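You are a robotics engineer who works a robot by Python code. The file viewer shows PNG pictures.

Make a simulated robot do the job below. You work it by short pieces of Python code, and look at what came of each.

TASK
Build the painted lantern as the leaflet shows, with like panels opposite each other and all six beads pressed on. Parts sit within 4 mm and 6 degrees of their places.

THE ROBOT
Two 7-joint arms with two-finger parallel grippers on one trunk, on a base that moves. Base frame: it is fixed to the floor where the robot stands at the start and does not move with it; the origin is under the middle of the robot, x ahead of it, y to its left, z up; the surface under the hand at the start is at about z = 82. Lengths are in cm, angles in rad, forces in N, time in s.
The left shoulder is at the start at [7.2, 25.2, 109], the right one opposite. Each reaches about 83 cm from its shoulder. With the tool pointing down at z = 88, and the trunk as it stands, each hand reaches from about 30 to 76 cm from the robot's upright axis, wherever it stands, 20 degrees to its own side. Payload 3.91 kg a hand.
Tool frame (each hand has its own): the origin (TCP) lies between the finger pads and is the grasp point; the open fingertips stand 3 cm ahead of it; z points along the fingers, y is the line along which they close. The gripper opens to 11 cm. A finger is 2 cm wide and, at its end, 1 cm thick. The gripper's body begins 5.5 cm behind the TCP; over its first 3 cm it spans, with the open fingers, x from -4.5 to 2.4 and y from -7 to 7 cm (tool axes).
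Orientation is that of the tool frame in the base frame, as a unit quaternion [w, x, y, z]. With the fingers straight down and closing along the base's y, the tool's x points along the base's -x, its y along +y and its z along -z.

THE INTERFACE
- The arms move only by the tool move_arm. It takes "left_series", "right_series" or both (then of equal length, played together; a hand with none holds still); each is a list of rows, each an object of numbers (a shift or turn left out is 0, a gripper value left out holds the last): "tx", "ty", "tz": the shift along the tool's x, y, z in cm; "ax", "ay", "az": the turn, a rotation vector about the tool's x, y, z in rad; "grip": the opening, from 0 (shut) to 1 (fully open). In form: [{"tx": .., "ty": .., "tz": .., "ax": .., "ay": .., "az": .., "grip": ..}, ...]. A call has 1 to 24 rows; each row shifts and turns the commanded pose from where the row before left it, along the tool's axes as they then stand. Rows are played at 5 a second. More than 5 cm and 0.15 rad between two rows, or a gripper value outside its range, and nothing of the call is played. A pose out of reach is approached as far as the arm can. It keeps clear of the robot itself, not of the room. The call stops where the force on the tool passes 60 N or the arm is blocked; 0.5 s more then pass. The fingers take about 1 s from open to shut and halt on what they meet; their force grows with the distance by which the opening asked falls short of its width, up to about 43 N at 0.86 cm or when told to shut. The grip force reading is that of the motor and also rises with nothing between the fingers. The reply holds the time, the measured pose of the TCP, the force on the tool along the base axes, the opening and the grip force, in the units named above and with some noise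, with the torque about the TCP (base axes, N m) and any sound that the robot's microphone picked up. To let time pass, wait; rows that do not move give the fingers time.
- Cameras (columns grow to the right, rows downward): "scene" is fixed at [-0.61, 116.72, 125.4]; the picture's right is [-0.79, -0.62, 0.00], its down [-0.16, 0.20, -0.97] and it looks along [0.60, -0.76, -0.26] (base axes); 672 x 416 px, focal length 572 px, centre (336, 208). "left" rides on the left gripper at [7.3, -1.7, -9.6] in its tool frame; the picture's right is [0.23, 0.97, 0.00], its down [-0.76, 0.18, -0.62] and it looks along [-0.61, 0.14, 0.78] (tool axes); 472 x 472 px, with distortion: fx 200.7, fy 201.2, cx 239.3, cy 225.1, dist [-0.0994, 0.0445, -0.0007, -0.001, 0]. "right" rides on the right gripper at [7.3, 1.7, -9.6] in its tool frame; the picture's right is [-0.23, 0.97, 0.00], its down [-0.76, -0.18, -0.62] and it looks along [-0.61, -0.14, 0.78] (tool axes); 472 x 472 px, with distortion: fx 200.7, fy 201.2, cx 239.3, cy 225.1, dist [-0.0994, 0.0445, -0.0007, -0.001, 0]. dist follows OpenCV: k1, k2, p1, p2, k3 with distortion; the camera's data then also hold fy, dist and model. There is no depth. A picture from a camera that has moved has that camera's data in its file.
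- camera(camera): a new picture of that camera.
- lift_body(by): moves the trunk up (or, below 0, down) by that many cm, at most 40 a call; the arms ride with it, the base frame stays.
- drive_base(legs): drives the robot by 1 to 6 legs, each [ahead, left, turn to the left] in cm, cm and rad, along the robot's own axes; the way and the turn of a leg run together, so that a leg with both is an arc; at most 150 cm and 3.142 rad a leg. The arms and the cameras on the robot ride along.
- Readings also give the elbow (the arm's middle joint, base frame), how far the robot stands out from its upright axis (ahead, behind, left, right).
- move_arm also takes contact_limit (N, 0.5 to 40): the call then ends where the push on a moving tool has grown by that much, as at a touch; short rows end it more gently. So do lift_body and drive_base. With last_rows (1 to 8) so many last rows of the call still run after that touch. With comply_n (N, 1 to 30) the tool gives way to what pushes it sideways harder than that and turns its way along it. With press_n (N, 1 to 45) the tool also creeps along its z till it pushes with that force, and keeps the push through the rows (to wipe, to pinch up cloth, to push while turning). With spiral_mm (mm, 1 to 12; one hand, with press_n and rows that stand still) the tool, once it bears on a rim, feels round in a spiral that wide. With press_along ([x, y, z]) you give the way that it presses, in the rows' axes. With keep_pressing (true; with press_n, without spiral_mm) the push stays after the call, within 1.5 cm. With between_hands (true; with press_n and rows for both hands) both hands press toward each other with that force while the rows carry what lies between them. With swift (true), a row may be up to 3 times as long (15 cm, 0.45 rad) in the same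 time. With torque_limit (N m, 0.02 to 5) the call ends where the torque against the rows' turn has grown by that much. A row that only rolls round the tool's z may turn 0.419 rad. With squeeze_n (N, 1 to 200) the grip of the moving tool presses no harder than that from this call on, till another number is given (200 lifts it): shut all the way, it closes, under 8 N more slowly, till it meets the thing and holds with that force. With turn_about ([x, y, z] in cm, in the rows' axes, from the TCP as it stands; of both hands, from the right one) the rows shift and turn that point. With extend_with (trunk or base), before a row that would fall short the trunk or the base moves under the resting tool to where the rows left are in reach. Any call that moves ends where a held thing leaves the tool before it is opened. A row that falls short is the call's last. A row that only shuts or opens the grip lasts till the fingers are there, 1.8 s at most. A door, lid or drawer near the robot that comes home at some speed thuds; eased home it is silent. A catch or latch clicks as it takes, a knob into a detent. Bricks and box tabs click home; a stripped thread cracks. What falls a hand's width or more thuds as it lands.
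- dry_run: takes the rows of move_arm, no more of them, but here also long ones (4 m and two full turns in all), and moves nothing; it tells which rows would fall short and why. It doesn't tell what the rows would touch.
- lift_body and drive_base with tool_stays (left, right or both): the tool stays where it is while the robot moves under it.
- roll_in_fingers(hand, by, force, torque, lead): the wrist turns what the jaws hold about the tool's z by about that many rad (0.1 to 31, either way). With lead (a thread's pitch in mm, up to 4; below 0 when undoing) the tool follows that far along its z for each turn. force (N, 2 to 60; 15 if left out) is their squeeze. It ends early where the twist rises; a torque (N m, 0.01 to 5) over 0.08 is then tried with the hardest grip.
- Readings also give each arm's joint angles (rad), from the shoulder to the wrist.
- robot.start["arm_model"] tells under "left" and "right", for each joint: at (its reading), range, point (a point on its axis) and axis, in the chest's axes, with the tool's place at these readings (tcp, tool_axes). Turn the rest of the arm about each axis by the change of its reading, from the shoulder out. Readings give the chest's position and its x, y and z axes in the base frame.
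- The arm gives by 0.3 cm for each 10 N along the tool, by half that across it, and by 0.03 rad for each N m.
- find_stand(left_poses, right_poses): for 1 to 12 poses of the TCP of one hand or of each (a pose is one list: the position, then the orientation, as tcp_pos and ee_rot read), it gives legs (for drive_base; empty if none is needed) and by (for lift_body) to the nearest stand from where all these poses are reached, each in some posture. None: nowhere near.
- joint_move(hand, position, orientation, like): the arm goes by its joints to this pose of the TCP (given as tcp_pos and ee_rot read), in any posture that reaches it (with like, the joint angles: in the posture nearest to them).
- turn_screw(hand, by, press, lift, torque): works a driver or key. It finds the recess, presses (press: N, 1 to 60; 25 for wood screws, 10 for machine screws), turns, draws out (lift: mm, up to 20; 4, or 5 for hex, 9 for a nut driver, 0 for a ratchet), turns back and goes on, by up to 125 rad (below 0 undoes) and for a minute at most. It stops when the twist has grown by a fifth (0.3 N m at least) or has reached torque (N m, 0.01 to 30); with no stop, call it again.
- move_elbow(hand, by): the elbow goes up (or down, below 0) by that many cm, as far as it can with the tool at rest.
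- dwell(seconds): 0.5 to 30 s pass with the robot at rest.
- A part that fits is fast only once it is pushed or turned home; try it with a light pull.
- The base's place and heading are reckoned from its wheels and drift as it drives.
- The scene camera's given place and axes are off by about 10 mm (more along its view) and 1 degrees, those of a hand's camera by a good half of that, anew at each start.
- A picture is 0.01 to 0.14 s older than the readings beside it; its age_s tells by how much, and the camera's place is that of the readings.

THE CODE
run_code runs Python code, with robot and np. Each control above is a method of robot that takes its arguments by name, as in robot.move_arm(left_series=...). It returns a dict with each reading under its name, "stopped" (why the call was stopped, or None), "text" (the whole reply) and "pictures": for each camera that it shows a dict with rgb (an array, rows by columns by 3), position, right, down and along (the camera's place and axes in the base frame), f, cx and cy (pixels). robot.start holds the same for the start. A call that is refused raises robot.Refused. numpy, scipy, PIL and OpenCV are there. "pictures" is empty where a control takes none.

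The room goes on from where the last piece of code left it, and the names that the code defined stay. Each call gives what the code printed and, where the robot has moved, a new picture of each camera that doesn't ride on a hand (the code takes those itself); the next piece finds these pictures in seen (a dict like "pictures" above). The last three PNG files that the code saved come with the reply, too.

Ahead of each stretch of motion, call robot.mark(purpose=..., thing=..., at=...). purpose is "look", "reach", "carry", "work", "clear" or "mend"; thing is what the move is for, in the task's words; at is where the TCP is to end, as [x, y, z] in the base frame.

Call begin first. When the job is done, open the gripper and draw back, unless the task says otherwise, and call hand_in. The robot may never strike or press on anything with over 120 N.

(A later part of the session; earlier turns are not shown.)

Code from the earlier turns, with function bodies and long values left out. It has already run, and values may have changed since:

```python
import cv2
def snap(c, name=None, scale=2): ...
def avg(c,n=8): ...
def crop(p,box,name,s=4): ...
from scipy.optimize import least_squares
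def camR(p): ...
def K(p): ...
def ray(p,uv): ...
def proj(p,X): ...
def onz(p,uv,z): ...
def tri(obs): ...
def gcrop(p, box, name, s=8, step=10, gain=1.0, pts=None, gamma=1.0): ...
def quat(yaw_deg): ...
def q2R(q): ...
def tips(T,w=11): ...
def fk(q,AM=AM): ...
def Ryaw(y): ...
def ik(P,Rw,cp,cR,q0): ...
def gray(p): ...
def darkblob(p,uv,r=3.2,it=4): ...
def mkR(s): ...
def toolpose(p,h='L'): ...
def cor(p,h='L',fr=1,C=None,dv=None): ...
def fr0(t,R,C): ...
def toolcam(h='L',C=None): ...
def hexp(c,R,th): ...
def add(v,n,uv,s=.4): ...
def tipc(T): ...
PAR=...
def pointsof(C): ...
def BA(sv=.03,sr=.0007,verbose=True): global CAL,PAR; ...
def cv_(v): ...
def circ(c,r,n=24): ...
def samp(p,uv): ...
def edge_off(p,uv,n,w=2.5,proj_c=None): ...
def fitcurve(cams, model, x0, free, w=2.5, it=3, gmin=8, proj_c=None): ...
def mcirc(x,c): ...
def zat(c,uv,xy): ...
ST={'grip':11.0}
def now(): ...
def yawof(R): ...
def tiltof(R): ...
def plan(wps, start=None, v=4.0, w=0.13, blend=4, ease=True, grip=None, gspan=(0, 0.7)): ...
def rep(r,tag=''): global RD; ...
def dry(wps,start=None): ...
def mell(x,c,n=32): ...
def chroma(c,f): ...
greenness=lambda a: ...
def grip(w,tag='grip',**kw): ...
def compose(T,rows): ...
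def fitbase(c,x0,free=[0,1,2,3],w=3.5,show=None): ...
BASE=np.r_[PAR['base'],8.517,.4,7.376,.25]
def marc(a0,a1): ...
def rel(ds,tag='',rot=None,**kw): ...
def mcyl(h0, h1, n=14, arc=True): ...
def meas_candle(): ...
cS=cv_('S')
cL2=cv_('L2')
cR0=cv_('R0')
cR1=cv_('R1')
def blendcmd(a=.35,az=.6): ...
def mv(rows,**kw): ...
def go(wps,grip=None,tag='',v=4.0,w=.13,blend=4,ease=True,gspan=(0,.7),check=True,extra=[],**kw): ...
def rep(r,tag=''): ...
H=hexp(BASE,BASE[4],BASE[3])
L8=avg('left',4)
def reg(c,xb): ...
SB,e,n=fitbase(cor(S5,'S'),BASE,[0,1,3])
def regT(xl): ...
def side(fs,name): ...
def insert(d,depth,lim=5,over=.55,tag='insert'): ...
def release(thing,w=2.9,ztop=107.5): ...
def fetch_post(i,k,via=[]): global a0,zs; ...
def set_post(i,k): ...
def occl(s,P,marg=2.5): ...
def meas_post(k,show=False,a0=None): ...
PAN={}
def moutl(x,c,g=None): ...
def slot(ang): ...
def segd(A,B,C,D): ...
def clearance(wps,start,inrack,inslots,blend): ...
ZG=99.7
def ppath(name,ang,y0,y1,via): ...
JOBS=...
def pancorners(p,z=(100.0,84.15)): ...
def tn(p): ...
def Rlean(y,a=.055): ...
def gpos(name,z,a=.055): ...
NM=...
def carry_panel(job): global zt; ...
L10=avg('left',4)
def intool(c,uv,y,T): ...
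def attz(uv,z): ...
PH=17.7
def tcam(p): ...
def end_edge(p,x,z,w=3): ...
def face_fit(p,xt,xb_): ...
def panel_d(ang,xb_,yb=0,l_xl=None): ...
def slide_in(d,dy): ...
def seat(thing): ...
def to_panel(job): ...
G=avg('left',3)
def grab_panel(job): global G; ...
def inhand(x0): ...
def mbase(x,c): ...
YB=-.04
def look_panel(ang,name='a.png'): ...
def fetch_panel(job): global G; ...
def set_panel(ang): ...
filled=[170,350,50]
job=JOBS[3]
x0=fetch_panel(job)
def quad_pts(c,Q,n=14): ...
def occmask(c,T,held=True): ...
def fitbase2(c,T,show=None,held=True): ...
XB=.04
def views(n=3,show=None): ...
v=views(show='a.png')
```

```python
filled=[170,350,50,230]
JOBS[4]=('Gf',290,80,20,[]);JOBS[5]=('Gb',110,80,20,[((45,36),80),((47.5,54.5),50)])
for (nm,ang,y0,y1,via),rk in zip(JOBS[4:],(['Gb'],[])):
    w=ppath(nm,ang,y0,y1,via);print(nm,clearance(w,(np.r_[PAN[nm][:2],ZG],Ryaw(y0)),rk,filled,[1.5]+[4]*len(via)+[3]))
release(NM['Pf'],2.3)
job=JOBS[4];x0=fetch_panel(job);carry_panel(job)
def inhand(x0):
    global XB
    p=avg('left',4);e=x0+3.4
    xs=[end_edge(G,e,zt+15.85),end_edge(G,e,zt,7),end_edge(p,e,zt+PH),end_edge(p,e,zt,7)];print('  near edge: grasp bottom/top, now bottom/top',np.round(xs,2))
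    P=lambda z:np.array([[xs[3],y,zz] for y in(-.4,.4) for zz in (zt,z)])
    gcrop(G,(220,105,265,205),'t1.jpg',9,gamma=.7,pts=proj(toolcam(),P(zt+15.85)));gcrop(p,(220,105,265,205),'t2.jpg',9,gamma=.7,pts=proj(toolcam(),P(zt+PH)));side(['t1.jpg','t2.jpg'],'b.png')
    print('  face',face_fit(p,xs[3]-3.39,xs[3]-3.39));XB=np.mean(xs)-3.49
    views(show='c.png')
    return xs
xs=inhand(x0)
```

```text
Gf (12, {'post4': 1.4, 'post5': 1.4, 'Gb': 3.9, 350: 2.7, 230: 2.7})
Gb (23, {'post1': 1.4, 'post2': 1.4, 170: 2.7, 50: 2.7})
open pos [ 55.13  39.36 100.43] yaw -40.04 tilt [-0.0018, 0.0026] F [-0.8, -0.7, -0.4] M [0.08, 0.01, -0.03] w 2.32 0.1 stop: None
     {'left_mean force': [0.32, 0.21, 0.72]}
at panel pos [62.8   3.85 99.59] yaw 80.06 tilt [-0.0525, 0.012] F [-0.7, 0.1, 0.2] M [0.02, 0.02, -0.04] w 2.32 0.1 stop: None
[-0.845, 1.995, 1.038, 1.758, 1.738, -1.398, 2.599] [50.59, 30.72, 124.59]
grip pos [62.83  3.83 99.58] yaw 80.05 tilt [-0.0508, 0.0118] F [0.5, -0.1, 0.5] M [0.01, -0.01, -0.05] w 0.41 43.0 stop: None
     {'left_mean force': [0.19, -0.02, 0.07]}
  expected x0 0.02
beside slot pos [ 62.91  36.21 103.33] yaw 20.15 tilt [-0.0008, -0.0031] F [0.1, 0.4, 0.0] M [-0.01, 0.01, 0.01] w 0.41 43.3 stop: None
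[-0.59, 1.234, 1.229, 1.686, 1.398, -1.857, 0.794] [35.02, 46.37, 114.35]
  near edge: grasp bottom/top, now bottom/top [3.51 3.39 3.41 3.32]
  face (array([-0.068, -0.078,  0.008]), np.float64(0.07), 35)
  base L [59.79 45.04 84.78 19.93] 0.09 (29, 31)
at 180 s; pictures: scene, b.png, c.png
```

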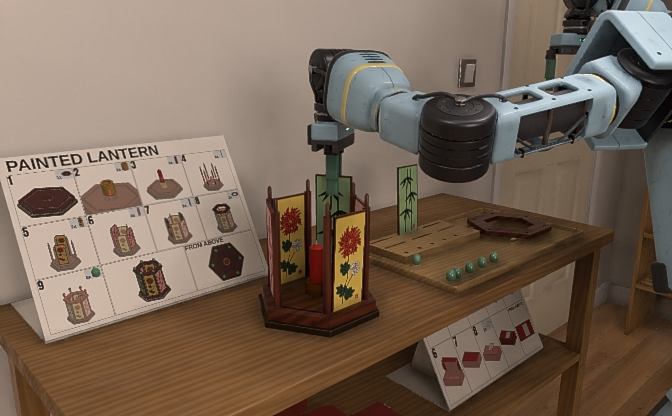

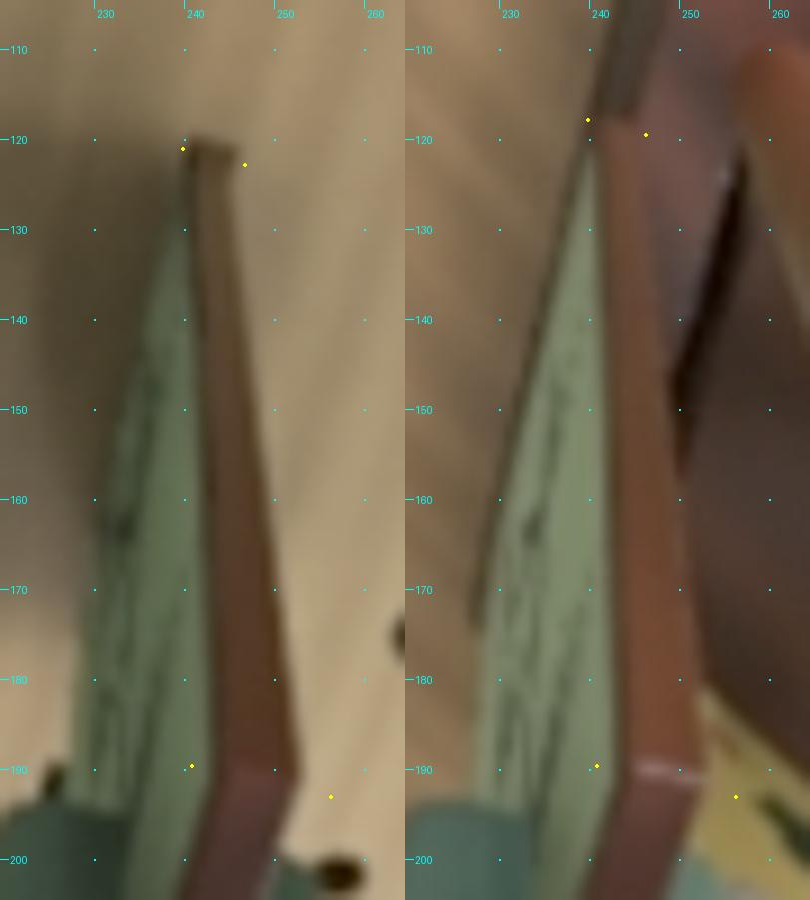

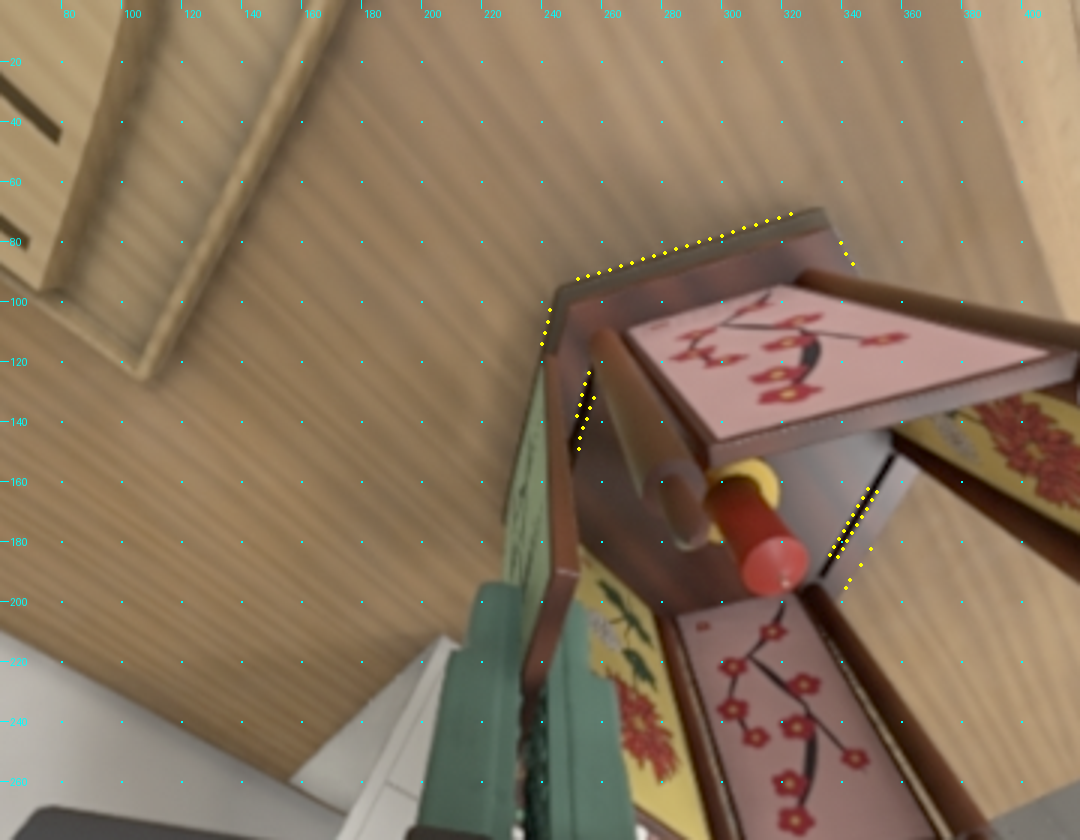

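```python
print(XB);d,dy=panel_d(290,XB,YB);slide_in(d,dy*.6);d,dy=look_panel(290);l,s,xl=views(show='b.png')
def ov(l,name):
    P=np.concatenate([circ(h,.6,12) for h in H]+[circ(h+[0,0,16.09],.6,12) for h in H]+[hexp(BASE,9.084/.866,BASE[3]),hexp(BASE[:3]-[0,0,2.94],9.648/.866,BASE[3])])
    gcrop(l,(190,60,340,190),name,7,gamma=.7,pts=proj(l,P))
ov(l,'c.png')
```

```text
-0.08427431679744046
  base L [59.79 45.04 84.78 19.93] 0.1 (29, 32)
  d [-0.683  1.952 -1.27 ] normal -2.068 along 0.022 dyaw -0.22 tilt [-0.0008, -0.0031]
over slot pos [ 62.46  38.32 102.34] yaw 19.73 tilt [-0.0029, 0.0] F [0.4, -0.1, 0.0] M [-0.02, -0.01, 0.01] w 0.41 42.9 stop: None
  base L [59.82 45.19 84.89 19.94] 0.09 (28, 51)
  d [-0.168 -0.053 -0.171] normal -0.007 along -0.177 dyaw 0.22 tilt [-0.0029, 0.0]
  base L [59.82 45.19 84.89 19.94] 0.09 (28, 51)
at 182 s; pictures: scene, a.png, b.png, c.png
```

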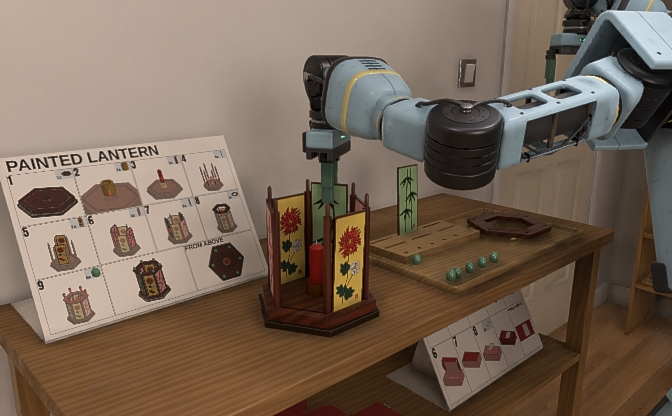

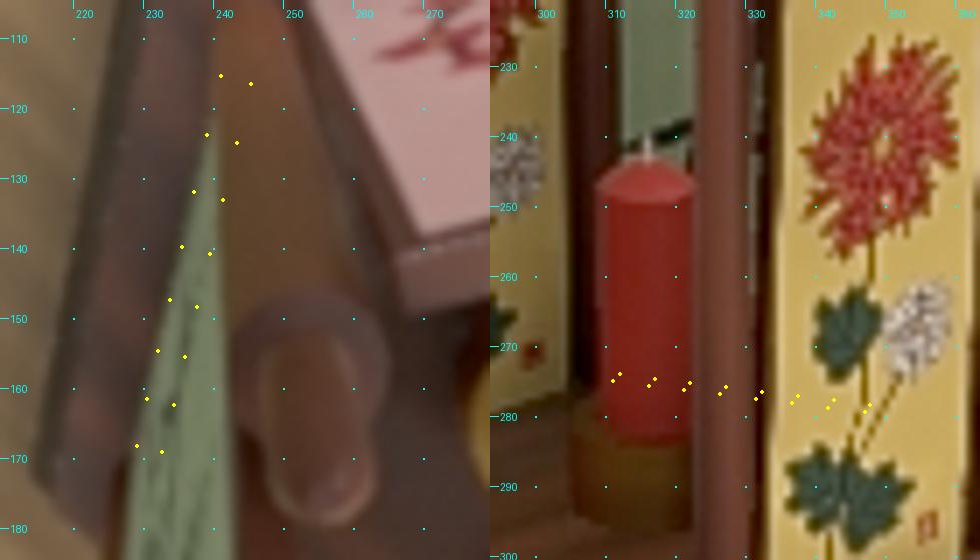

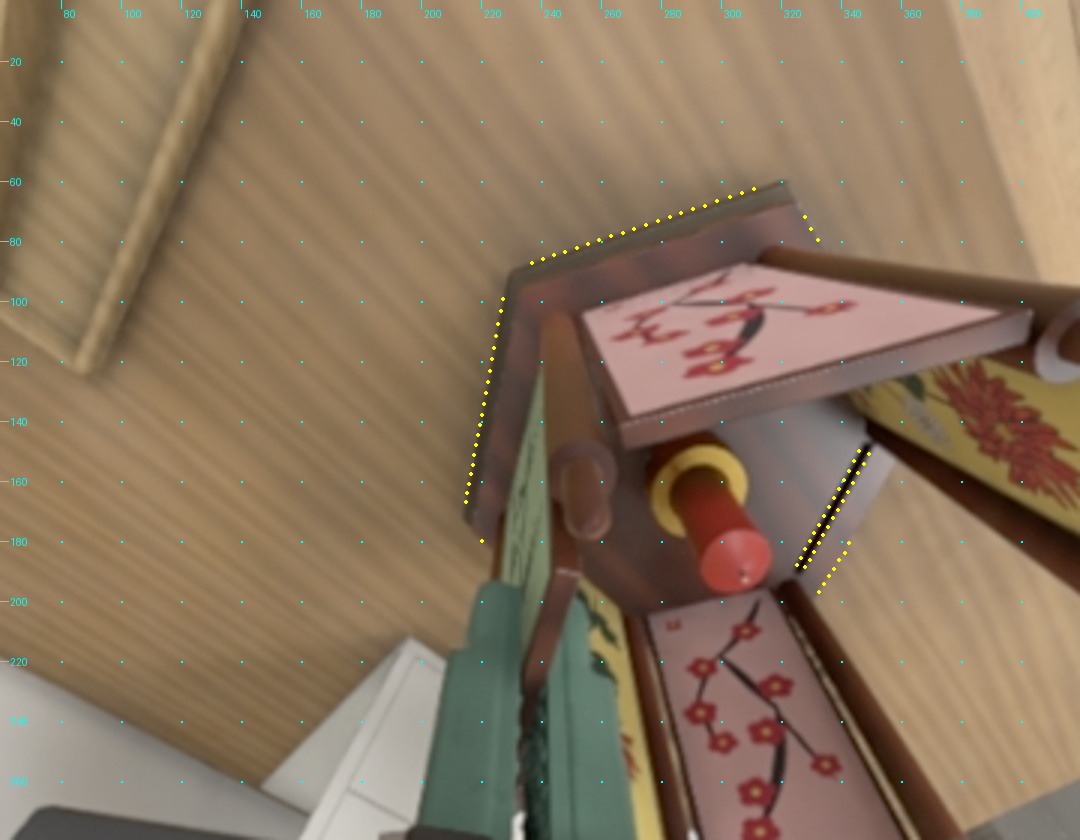

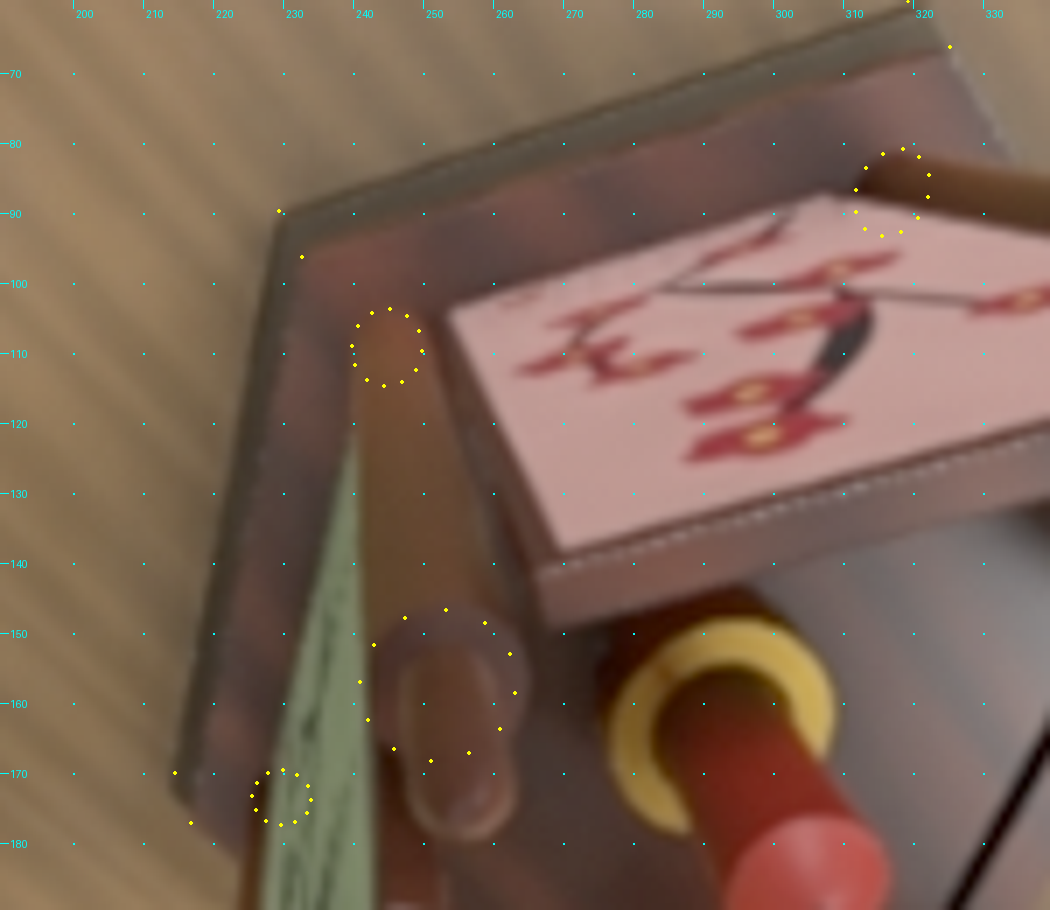

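```python
def insert(d,depth,lim=5,over=.55,tag='insert'):
    gap=-d[2];g1=max(0,gap-.25);rows=[[d[0],d[1],-g1],[0,0,-(gap-g1)*.4],[0,0,-(gap-g1)*.6],[0,0,-.2],[0,0,-.2]]
    rem=depth-.4-.2;n=int(np.ceil(rem/.45));rows+=[[0,0,-rem/n]]*n+[[0,0,-.2]]+[[0,0,-over/3]]*3
    z0=now()[0][2];r=rel(rows,tag,contact_limit=lim);dep=z0-now()[0][2]-gap;print('  depth',round(dep,2));return dep
dep=insert(d*[.9,.9,1],1.8);d,dy=look_panel(290)
```

```text
insert pos [ 62.26  38.21 100.41] yaw 19.75 tilt [0.0037, 0.0037] F [1.6, 0.8, 0.0] M [0.13, -0.18, 0.02] w 0.41 42.9 stop: stopped in row 11 (left hand): the force on the tool changed by as much as was asked; the 
  depth 1.76
  base L [59.87 45.2  84.88 19.95] 0.08 (16, 52)
  d [-0.026  0.004  1.748] normal -0.012 along -0.023 dyaw 0.20 tilt [0.0037, 0.0037]
at 184 s; pictures: scene, a.png
```

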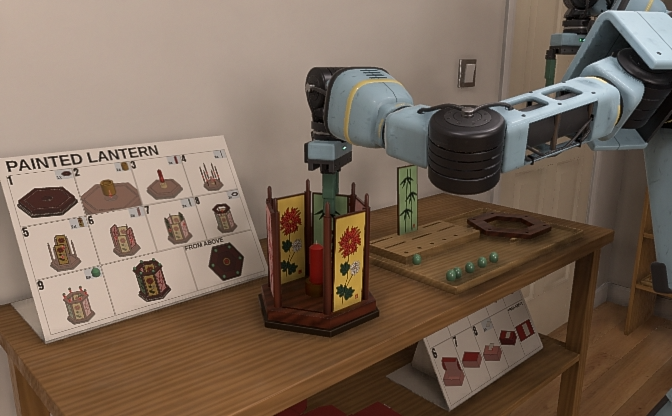

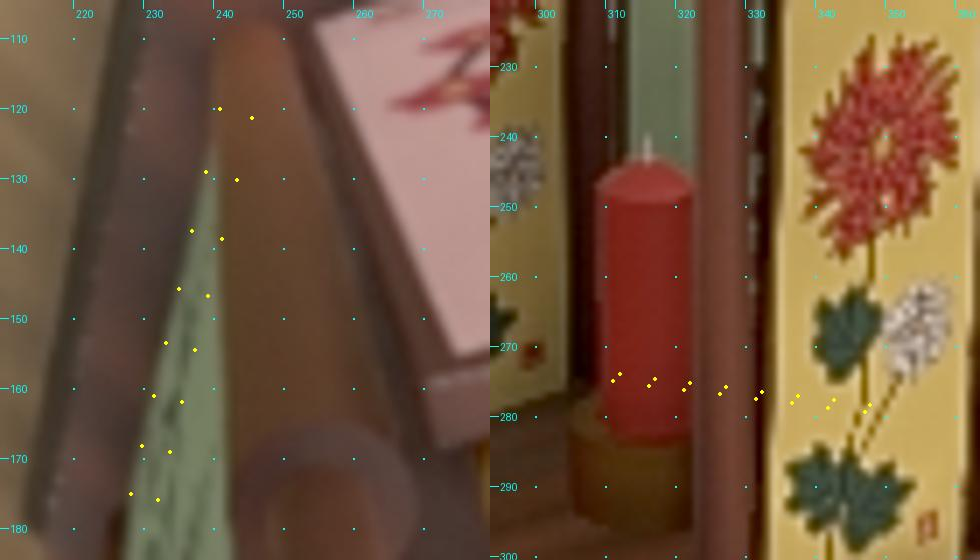

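```python
filled=[170,350,50,230,290]
release(NM['Gf'],2.3)
job=JOBS[5];x0=fetch_panel(job);carry_panel(job);xs=inhand(x0)
```

```text
open pos [ 62.12  38.16 100.36] yaw 19.79 tilt [-0.0038, -0.0021] F [0.3, -0.3, -0.2] M [0.0, 0.0, -0.04] w 2.3 0.1 stop: None
     {'left_mean force': [1.21, 0.76, 0.15]}
at panel pos [66.95  3.22 99.64] yaw 80.04 tilt [-0.0582, 0.0104] F [-0.1, -0.9, 1.1] M [-0.03, -0.01, 0.0] w 2.3 0.1 stop: None
[-0.867, 2.087, 1.016, 1.55, 1.803, -1.379, 2.464] [51.33, 28.13, 125.36]
grip pos [66.95  3.22 99.64] yaw 80.04 tilt [-0.0583, 0.0101] F [-0.9, -0.3, -0.4] M [0.01, 0.03, 0.02] w 0.41 43.5 stop: None
     {'left_mean force': [-0.22, 0.05, 0.0]}
  expected x0 0.13
beside slot pos [ 56.58  54.04 103.31] yaw 20.04 tilt [-0.0022, 0.0012] F [0.0, 0.4, -0.5] M [0.01, -0.03, 0.0] w 0.41 42.6 stop: None
[-0.944, 1.016, 1.58, 1.442, 1.382, -1.803, 0.297] [26.87, 49.36, 115.73]
  near edge: grasp bottom/top, now bottom/top [3.54 3.45 3.43 3.41]
  face (array([-0.077, -0.046,  0.005]), np.float64(0.28), 34)
  base L [59.72 45.19 84.79 19.92] 0.08 (0, 28)
at 194 s; pictures: scene, b.png, c.png
```

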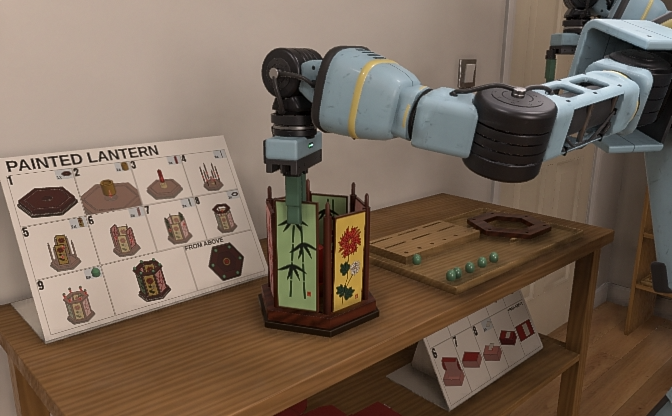

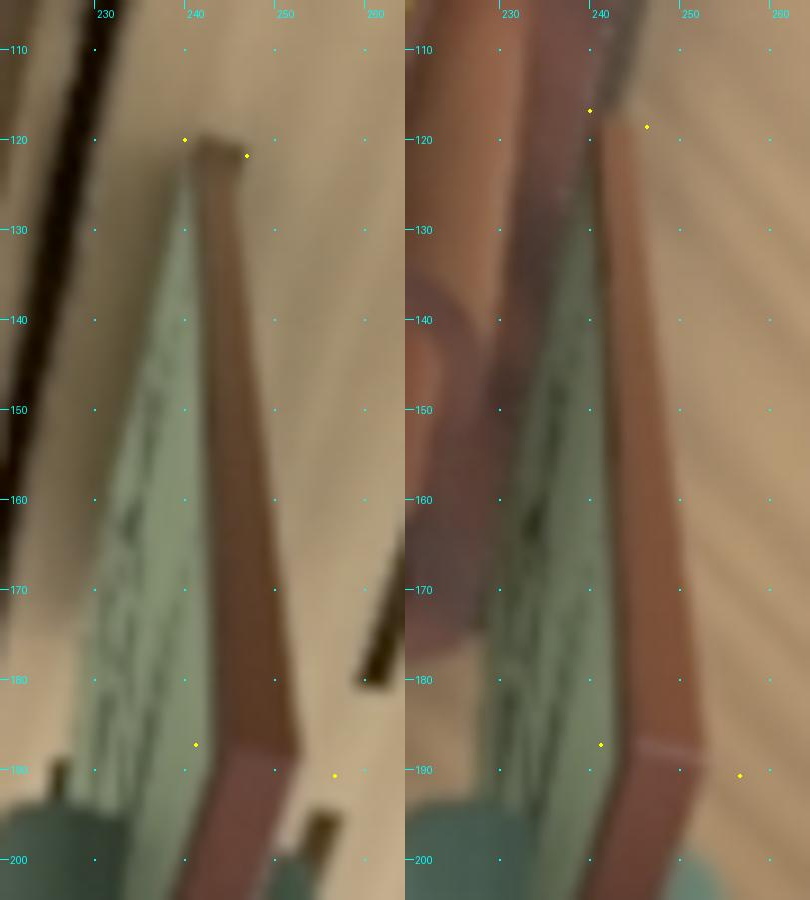

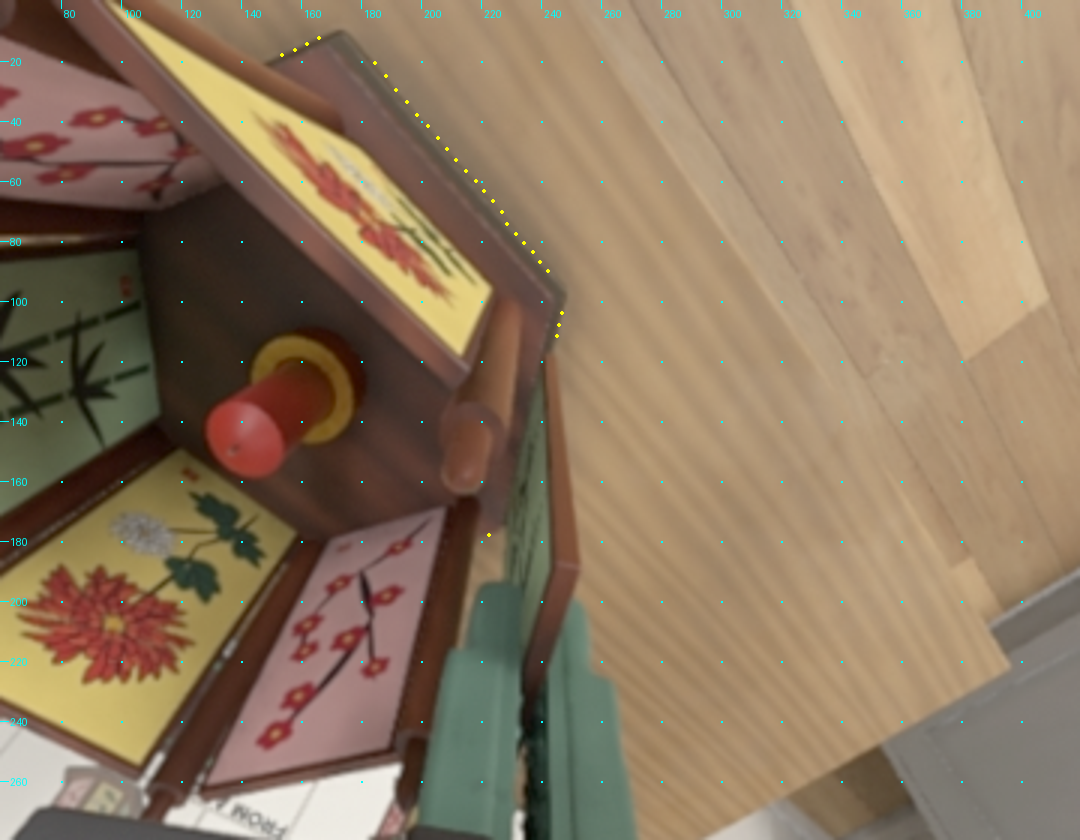

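```python
def scene_along(v):
    l,s,xl=v;t,R=regT(xl);z=np.linspace(6,zt+PH-1,25)
    def m(a,c): return np.concatenate([t+np.c_[0*z+a[0]+sg*a[1],0*z+.2,z]@R.T for sg in(-1,1)]),np.tile([0,0,1.],(50,1))
    a,e,n=fitcurve([chroma(s,lambda a:a[...,1])],m,[XB,3.2],[0,1],w=2);print('  scene x',a,e,'XB',round(XB,3));return a[0]
v=views();d,dy=panel_d(110,XB,YB,v);xs_=scene_along(v)
assert abs(xs_-XB)<.25
d,dy=panel_d(110,(XB+xs_)/2,YB,v);slide_in(d,dy*.6)
d,dy=look_panel(110);v=views(show='b.png');xs_=scene_along(v);ov(v[0],'c.png')
```

```text
base L [59.72 45.18 84.79 19.92] 0.08 (0, 28)
  d [ 0.624 -1.913 -1.173] normal -2.011 along 0.064 dyaw -0.12 tilt [-0.0022, 0.0012]
  scene x [0.009 3.183] 0.1 XB -0.029
  d [ 0.642 -1.906 -1.173] normal -2.011 along 0.045 dyaw -0.12 tilt [-0.0022, 0.0012]
over slot pos [ 57.39  52.14 102.45] yaw 20.21 tilt [-0.0016, 0.001] F [1.1, -0.4, -0.4] M [-0.03, 0.0, -0.01] w 0.41 43.0 stop: None
  base L [60.05 45.14 84.8  19.92] 0.17 (0, 30)
  d [ 0.142 -0.054 -0.305] normal -0.099 along -0.115 dyaw -0.30 tilt [-0.0016, 0.001]
  base L [60.06 45.14 84.8  19.93] 0.17 (0, 30)
  scene x [-0.104  3.125] 0.03 XB -0.029
at 196 s; pictures: scene, a.png, b.png, c.png
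```

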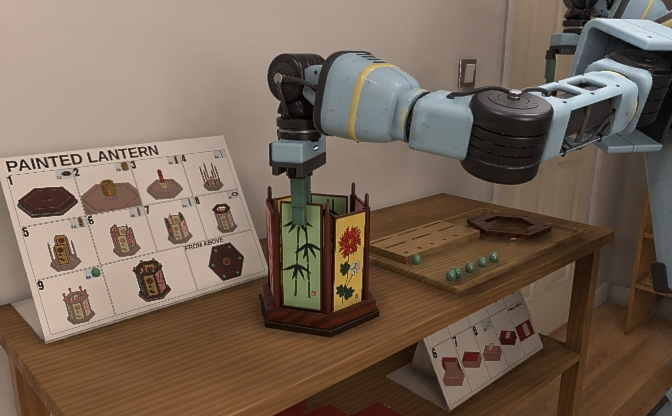

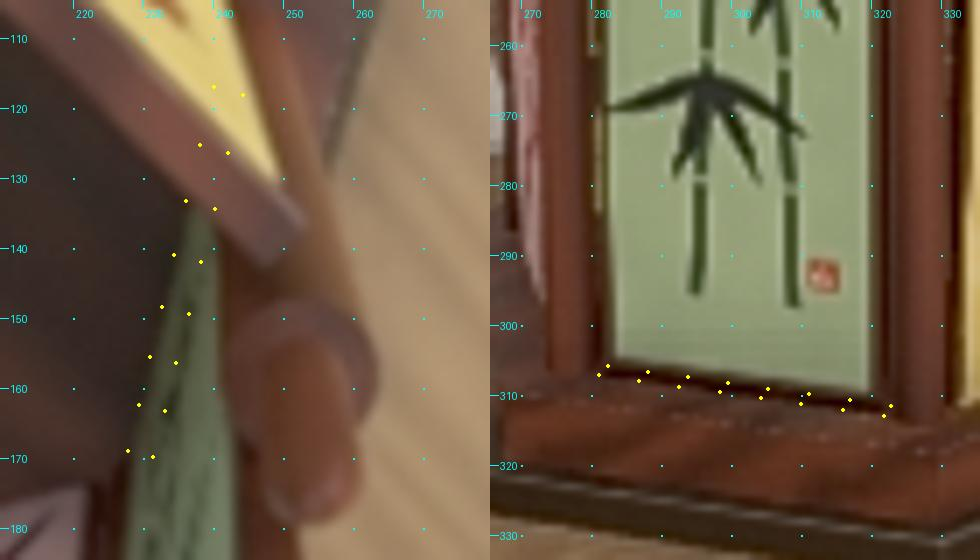

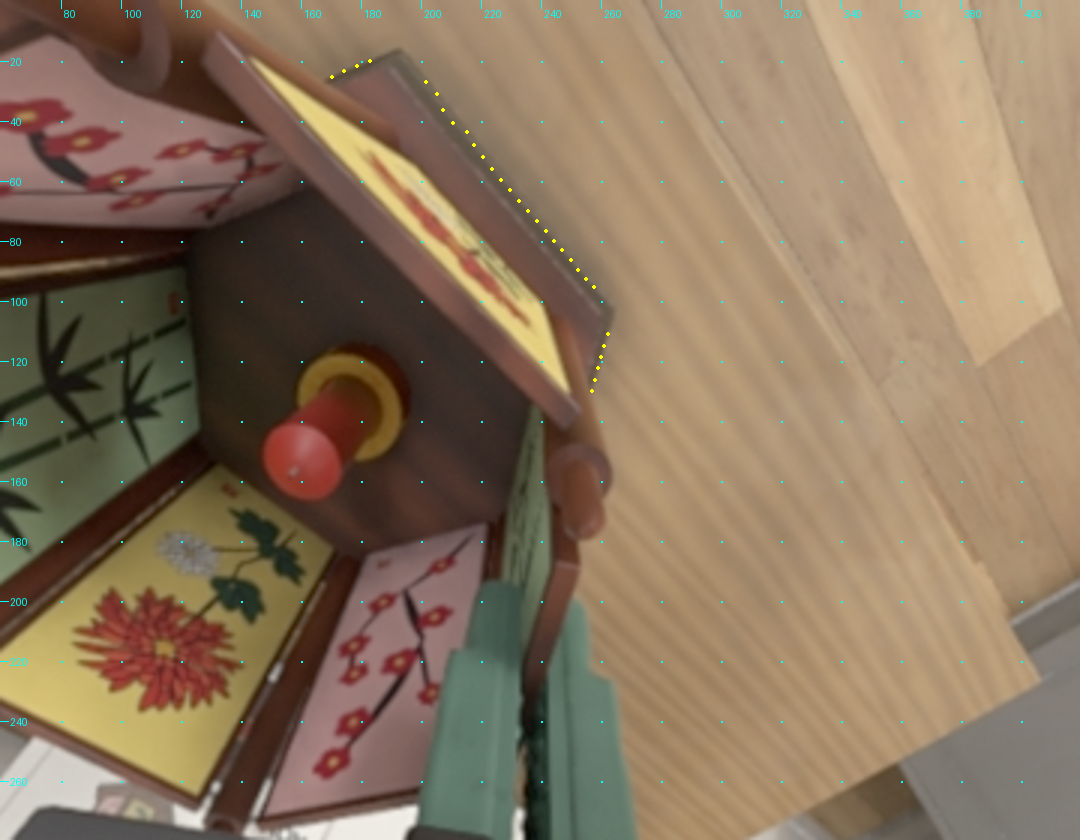

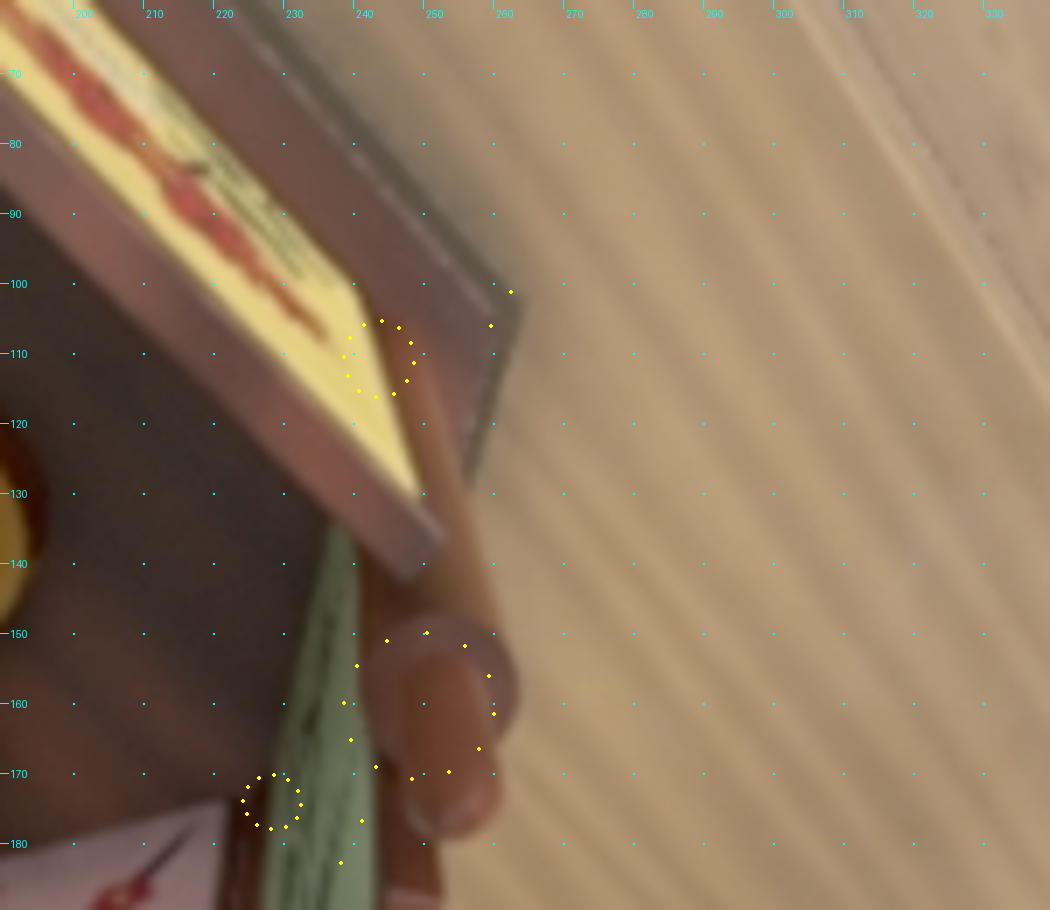

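```python
def cupfit(c,x0):
    o=c['position']-x0[:3];a=np.degrees(np.arctan2(o[1],o[0]))
    def m(x,c):
        A=np.radians(a+np.r_[np.linspace(-115,115,36)]);return np.c_[x[0]+x[3]*np.cos(A),x[1]+x[3]*np.sin(A),x[2]+0*A],np.c_[-np.sin(A),np.cos(A),0*A]
    return fitcurve([chroma(c,lambda a:a[...,1])],m,x0,[0,1,3],w=2.5)
cup0=np.r_[BASE[:2],87.05,2.0]
filled_s=filled;filled=[]
for p in (L8,L10):
    c=cor(p);c=reg(c,fitbase(c,BASE)[0]);print(cupfit(c,cup0))
    if p is L10: print('post2 top',fitcurve([c],mcirc,np.r_[H[2][:2],100.87,.6],[0,1],w=3)[0][:2]-H[2][:2])
filled=filled_s
l=v[0];print('now',cupfit(l,cup0));print('post2 top',fitcurve([l],marc(60,200),np.r_[H[2][:2]+[-.16,.12],100.87,.6],[0,1],w=2)[0][:2]-H[2][:2])
```

```text
(array([59.888, 45.221, 87.05 ,  2.014]), np.float64(0.05), 36)
(array([59.987, 45.557, 87.05 ,  1.723]), np.float64(0.27), 36)
post2 top [0.032 0.069]
now (array([59.744, 45.328, 87.05 ,  2.022]), np.float64(0.04), 36)
post2 top [-0.226  0.086]
at 196 s; pictures: none, as the robot has not moved
```

```python
dep=insert(np.array([-.02,.03,d[2]]),1.8)
gcrop(avg('scene',3),(255,170,385,340),'c.png',6,gamma=.8)
```

```text
insert pos [ 57.25  52.15 100.51] yaw 20.14 tilt [-0.0006, 0.0008] F [1.3, -0.5, 0.4] M [0.06, -0.07, -0.01] w 0.41 43.2 stop: stopped in row 11 (left hand): the force on the tool changed by as much as was asked; the 
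  depth 1.64
at 198 s; pictures: scene, c.png
```

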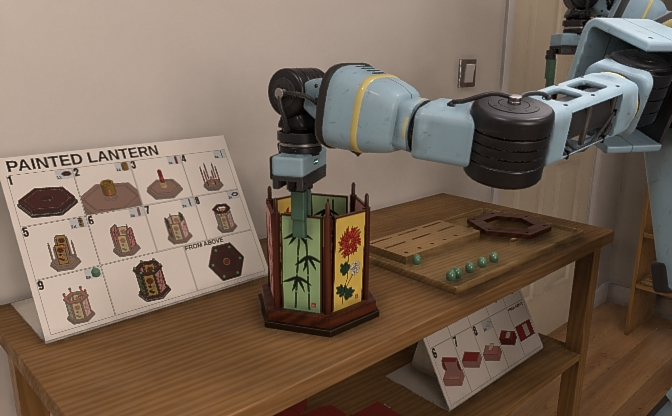

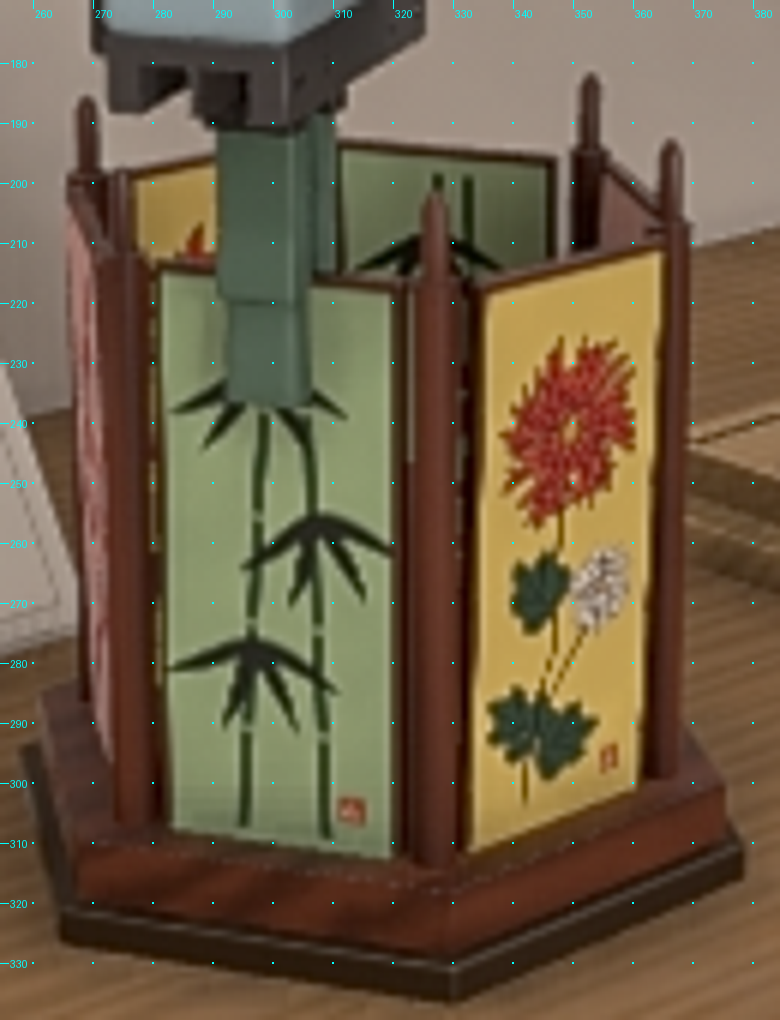

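```python
seat(NM['Gb']);release(NM['Gb'],2.3);filled=[170,350,50,230,290,110]
def mhex(x,c):
    # x: cx,cy,z,theta,outer,inner,thick ; silhouette edges
    P=[];Tn=[]
    for k in range(6):
        a=np.radians(x[3]+60*k+30);n=np.array([np.cos(a),np.sin(a),0]);t=np.array([-n[1],n[0],0]);o=(c['position']-x[:3])@n
        for ap,sg,L in((x[4],1,4),(x[5],-1,2.3)):
            dz=-x[6] if sg*(o-ap)>0 else 0;s=np.linspace(-L,L,10)[:,None];P.append(x[:3]+n*ap+[0,0,dz]+s*t);Tn.append(np.tile(sg*t,(10,1)))
    return np.concatenate(P),np.concatenate(Tn)
cR2=cv_('R2')
RG,e,n=fitcurve([cR0,cR1,cR2,cL2],mhex,np.r_[PAR['ring'],8.8,5.5,1.0],[0,1,2,3,4,5,6],w=3,proj_c=np.array([0,1.,0]),gmin=5);print(RG,e,n)
print('thick',zat(cS,(530.3,234.3),hexp(RG,RG[4]/.866,RG[3])[2]),zat(cS,(530.3,238.5),hexp(RG,RG[4]/.866,RG[3])[2]))
for uv in [(63.5,115),(67,120.5),(171.5,104),(172.5,109.5),(99.5,180.5),(101.5,183.8),(188,172.8),(188,176.5)]: print(tn(onz(cR0,uv,83.4))-tn(RG))
for ang in (110,170,50):
    a=np.radians(ang);g=RG[:2]+(RG[4]+RG[5])/2*np.array([np.cos(a),np.sin(a)]);y={110:-160,170:-100,50:-40}[ang]
    print(ang,g,dry([([57.3,52.1,109],20),([54,20,109],(y+20)/2),([*g,100],y),([*g,86],y),([*g,108],y),([53,46.4,108],-100),([53,46.4,103],-100)]))
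```

```text
press pos [ 57.24  52.16 100.5 ] yaw 20.11 tilt [0.0003, 0.0002] F [-0.3, 0.0, 8.9] M [-0.01, 0.0, -0.02] w 0.41 43.1 stop: None
     {'left_mean force': [1.3, 0.39, 9.05]}
open pos [ 57.25  52.24 100.44] yaw 20.09 tilt [0.0021, 0.001] F [-0.6, -0.7, 0.1] M [-0.06, -0.02, 0.02] w 2.31 0.0 stop: None
[ 50.104 -18.981  84.233  19.918   8.854   5.378   1.112] 0.22 394
thick [ 42.208 -12.42   84.29 ] [ 42.12  -12.448  83.268]
[-9.378 -6.331]
[-9.328 -5.542]
[ 8.476 -6.284]
[ 8.429 -5.512]
[-9.413  5.206]
[-9.366  5.933]
[8.518 5.27 ]
[8.349 6.011]
110 [ 47.67  -12.294] every row is in reach
170 [ 43.096 -17.745] left hand would fall short: row 4, 5 (row 4: joint 1, 2 at its end (1 is at the shoulder); short by 14.0 cm and 0.0 rad; another posture of the arm reaches the last pose; with extend_with the robot looks for a place from which the rows are in reach)
50 [ 54.678 -13.53 ] every row is in reach
at 200 s; pictures: scene
```

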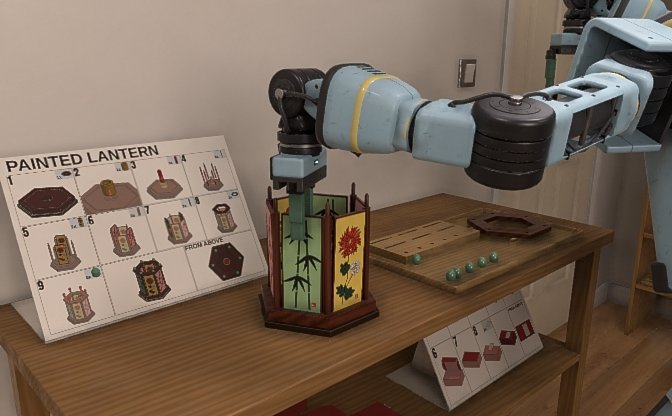

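```python
u=lambda a:np.array([np.cos(np.radians(a)),np.sin(np.radians(a))])
g=RG[:2]+7.12*u(110)+1.05*u(20)
robot.mark(purpose='reach',thing='top ring',at=[*g,85.9])
t=ST['cmd'][0]
go([([t[0],t[1],109],20),([54,27,109],20),([*g,99],20),([*g,90.5],20)],blend=[3,8,5],grip=4.9,gspan=(.3,1),tag='above ring')
print(RD['left_joint angles'],RD['left_elbow'],RD['chest position'])
L12=avg('left',4);c=cor(L12)
def mhexvis(x0,c0,T):
    M=np.zeros((472,472),np.uint8);t,R=T;w=ST['w']/2
    for sg in(-1,1):
        P=np.array([[x,sg*(w+y),z] for x in(-1.1,1.1) for y in(-.05,1.6) for z in np.linspace(-5,3.1,8)]);cv2.fillConvexPoly(M,cv2.convexHull(proj(c0,t+P@R.T).round().astype(np.int32)),1)
    M[268:]=1;M=cv2.dilate(M,np.ones((5,5),np.uint8));P=mhex(x0,c0)[0];uv=proj(c0,P);d=(P-c0['position'])@camR(c0)
    i=uv.round().astype(int);ok=(i.min(1)>5)&(i.max(1)<466)&(d[:,2]>0);i=np.clip(i,0,471);m=ok&(M[i[:,1],i[:,0]]==0)
    return lambda x,c:tuple(q[m] for q in mhex(x,c))
ST['w']=4.9;m=mhexvis(RG,c,now())
x,e,n=fitcurve([c],m,RG,[0,1,3],w=4,proj_c=np.array([0,1.,0]),gmin=5);print(x,e,n)
x2,e,n=fitcurve([c],m,x,[0,1,2,3,4,5],w=2,proj_c=np.array([0,1.,0]),gmin=5);print(x2,e,n)
gcrop(L12,(0,0,472,300),'a.png',3,step=20,pts=proj(c,np.r_[m(x,c)[0],hexp(x,8.517,x[3])]),gamma=.8)
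gcrop(avg('scene',3),(255,170,385,340),'c.png',6,gamma=.8)
```

```text
above ring pos [ 48.75 -11.89  90.53] yaw 20.07 tilt [0.0001, -0.0003] F [0.3, -0.1, 0.2] M [0.03, 0.03, -0.02] w 4.88 0.1 stop: None
[-1.047, 2.463, 1.011, 1.913, 1.56, -1.105, 2.199] [53.32, 15.15, 123.36] [3.36, -1.96, 120.6]
[ 50.007 -18.909  84.233  19.962   8.854   5.378   1.112] 0.43 62
[ 49.246 -18.621  85.695  20.043   8.003   4.999   1.112] 0.12 66
at 205 s; pictures: scene, a.png, c.png
```

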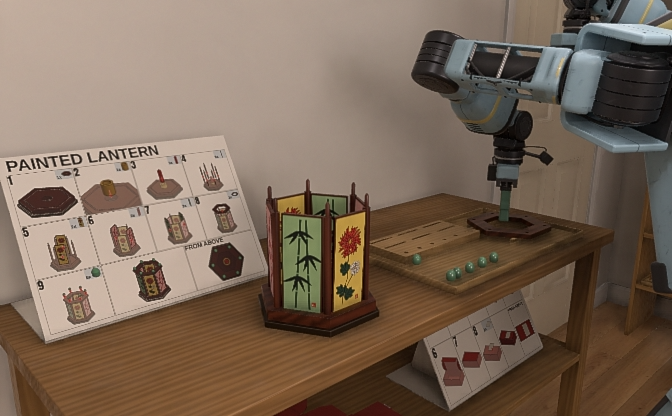

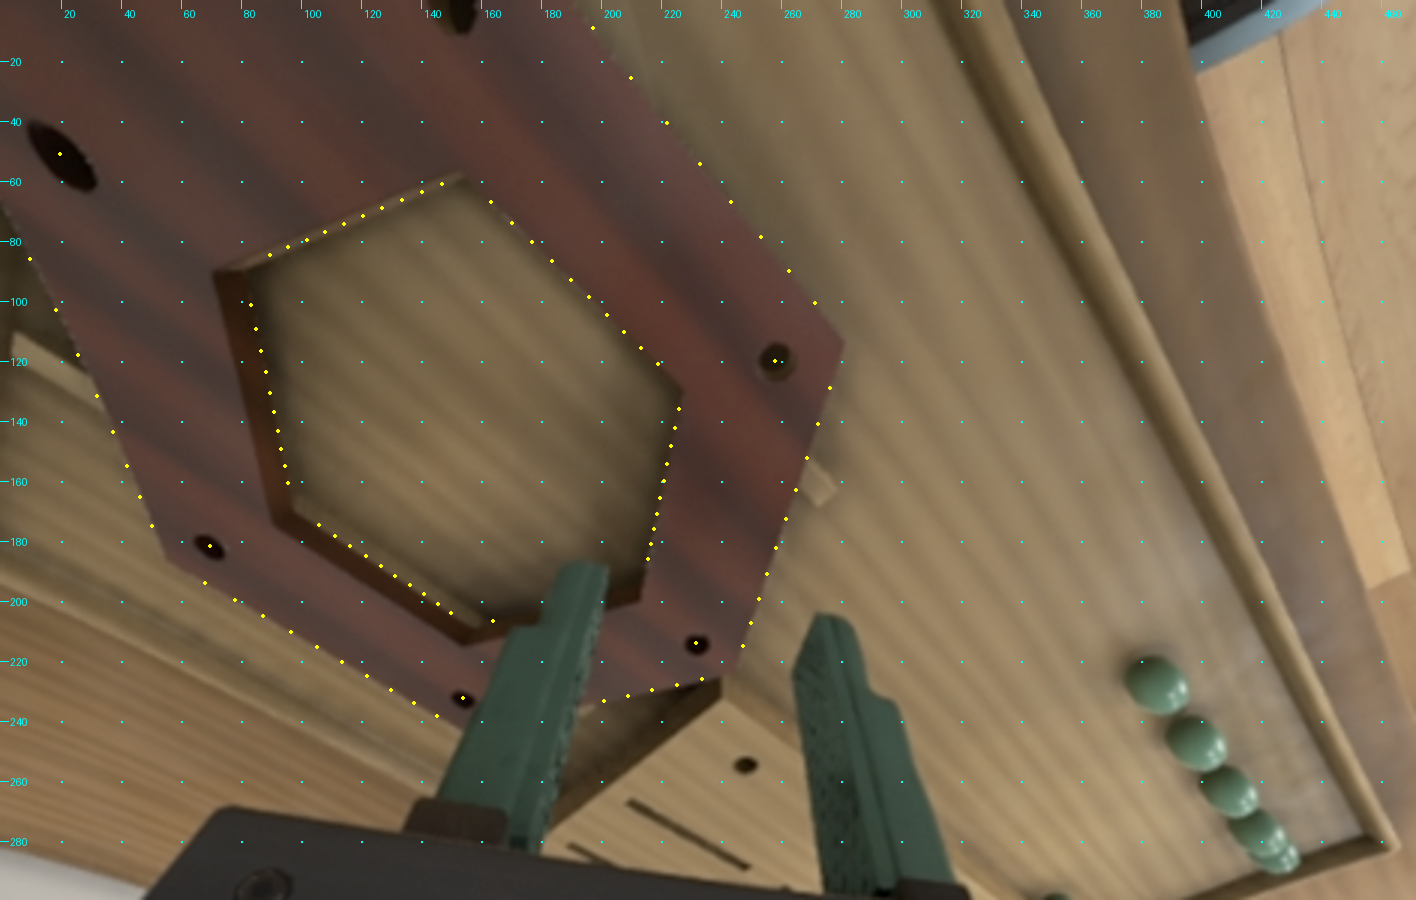

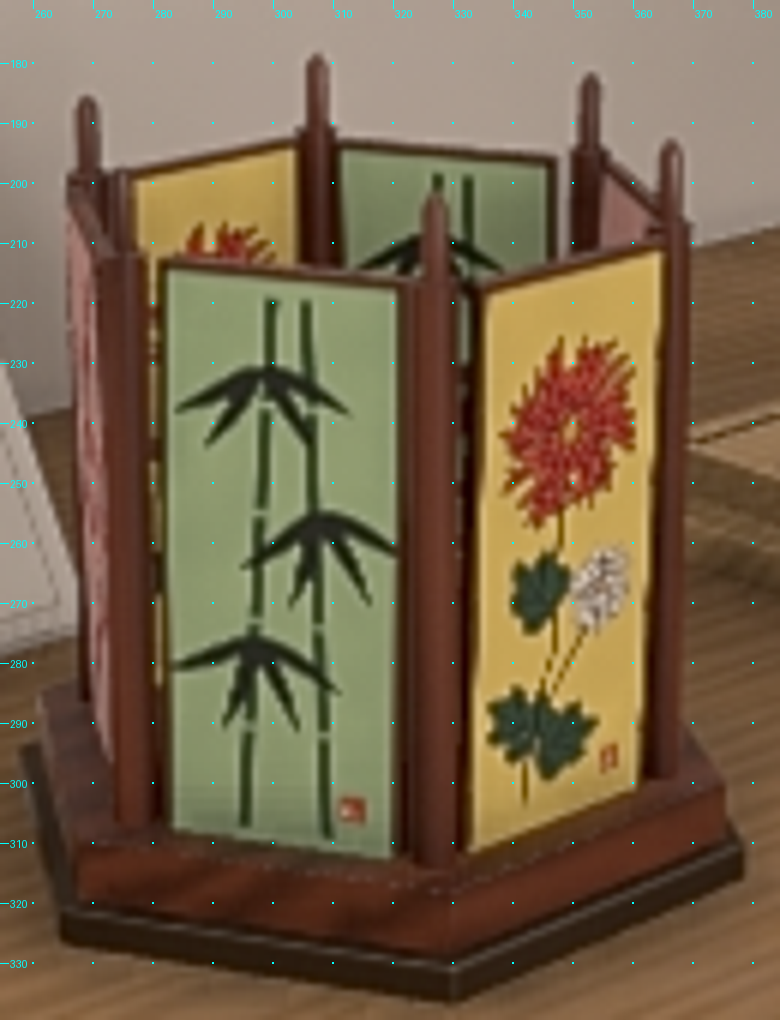

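```python
def mholes(ks,r=.42):
    def m(x,c):
        Hh=hexp(x,8.517,x[3]);P=np.concatenate([circ(Hh[k],x[4],16) for k in ks]);d=P-np.repeat(Hh[ks],16,0);return P,np.c_[-d[:,1],d[:,0],0*d[:,0]]
    return m
xh,e,n=fitcurve([c],mholes([0,1,2,4,5]),np.r_[x[:4],.42],[0,1,2,3,4],w=2.5,proj_c=np.array([1.,0,0]),gmin=5);print(xh,e,n)
x3,e,n=fitcurve([c],m,np.r_[xh[:4],RG[4:]],[4,5,6],w=2,proj_c=np.array([0,1.,0]),gmin=5);print(x3,e,n);RG=x3
g=RG[:2]+(RG[4]+RG[5])/2*u(RG[3]+90)+1.05*u(20)
go([([*g,RG[2]+1.65],RG[3])],tag='at ring',v=2,contact_limit=8)
r=grip(0)
G=avg('left',3);TG=now();gcrop(G,(0,0,472,300),'a.png',3,step=20,gamma=.8,pts=proj(cor(G),hexp(RG,8.517,RG[3])))
```

```text
[ 50.013 -18.85   84.298  19.916   0.408] 0.2 80
[ 50.013 -18.85   84.298  19.916   8.789   5.525   1.273] 0.1 62
at ring pos [ 48.59 -11.76  85.88] yaw 20.05 tilt [0.0008, -0.0023] F [0.5, 0.3, -0.8] M [0.01, -0.04, -0.04] w 4.88 0.1 stop: None
grip pos [ 48.56 -11.73  85.9 ] yaw 20.07 tilt [0.0012, -0.0028] F [0.1, -0.2, 0.4] M [-0.13, -0.04, 0.0] w 3.4 42.6 stop: None
     {'left_mean force': [0.13, -0.11, 0.72]}
at 208 s; pictures: scene, a.png
```

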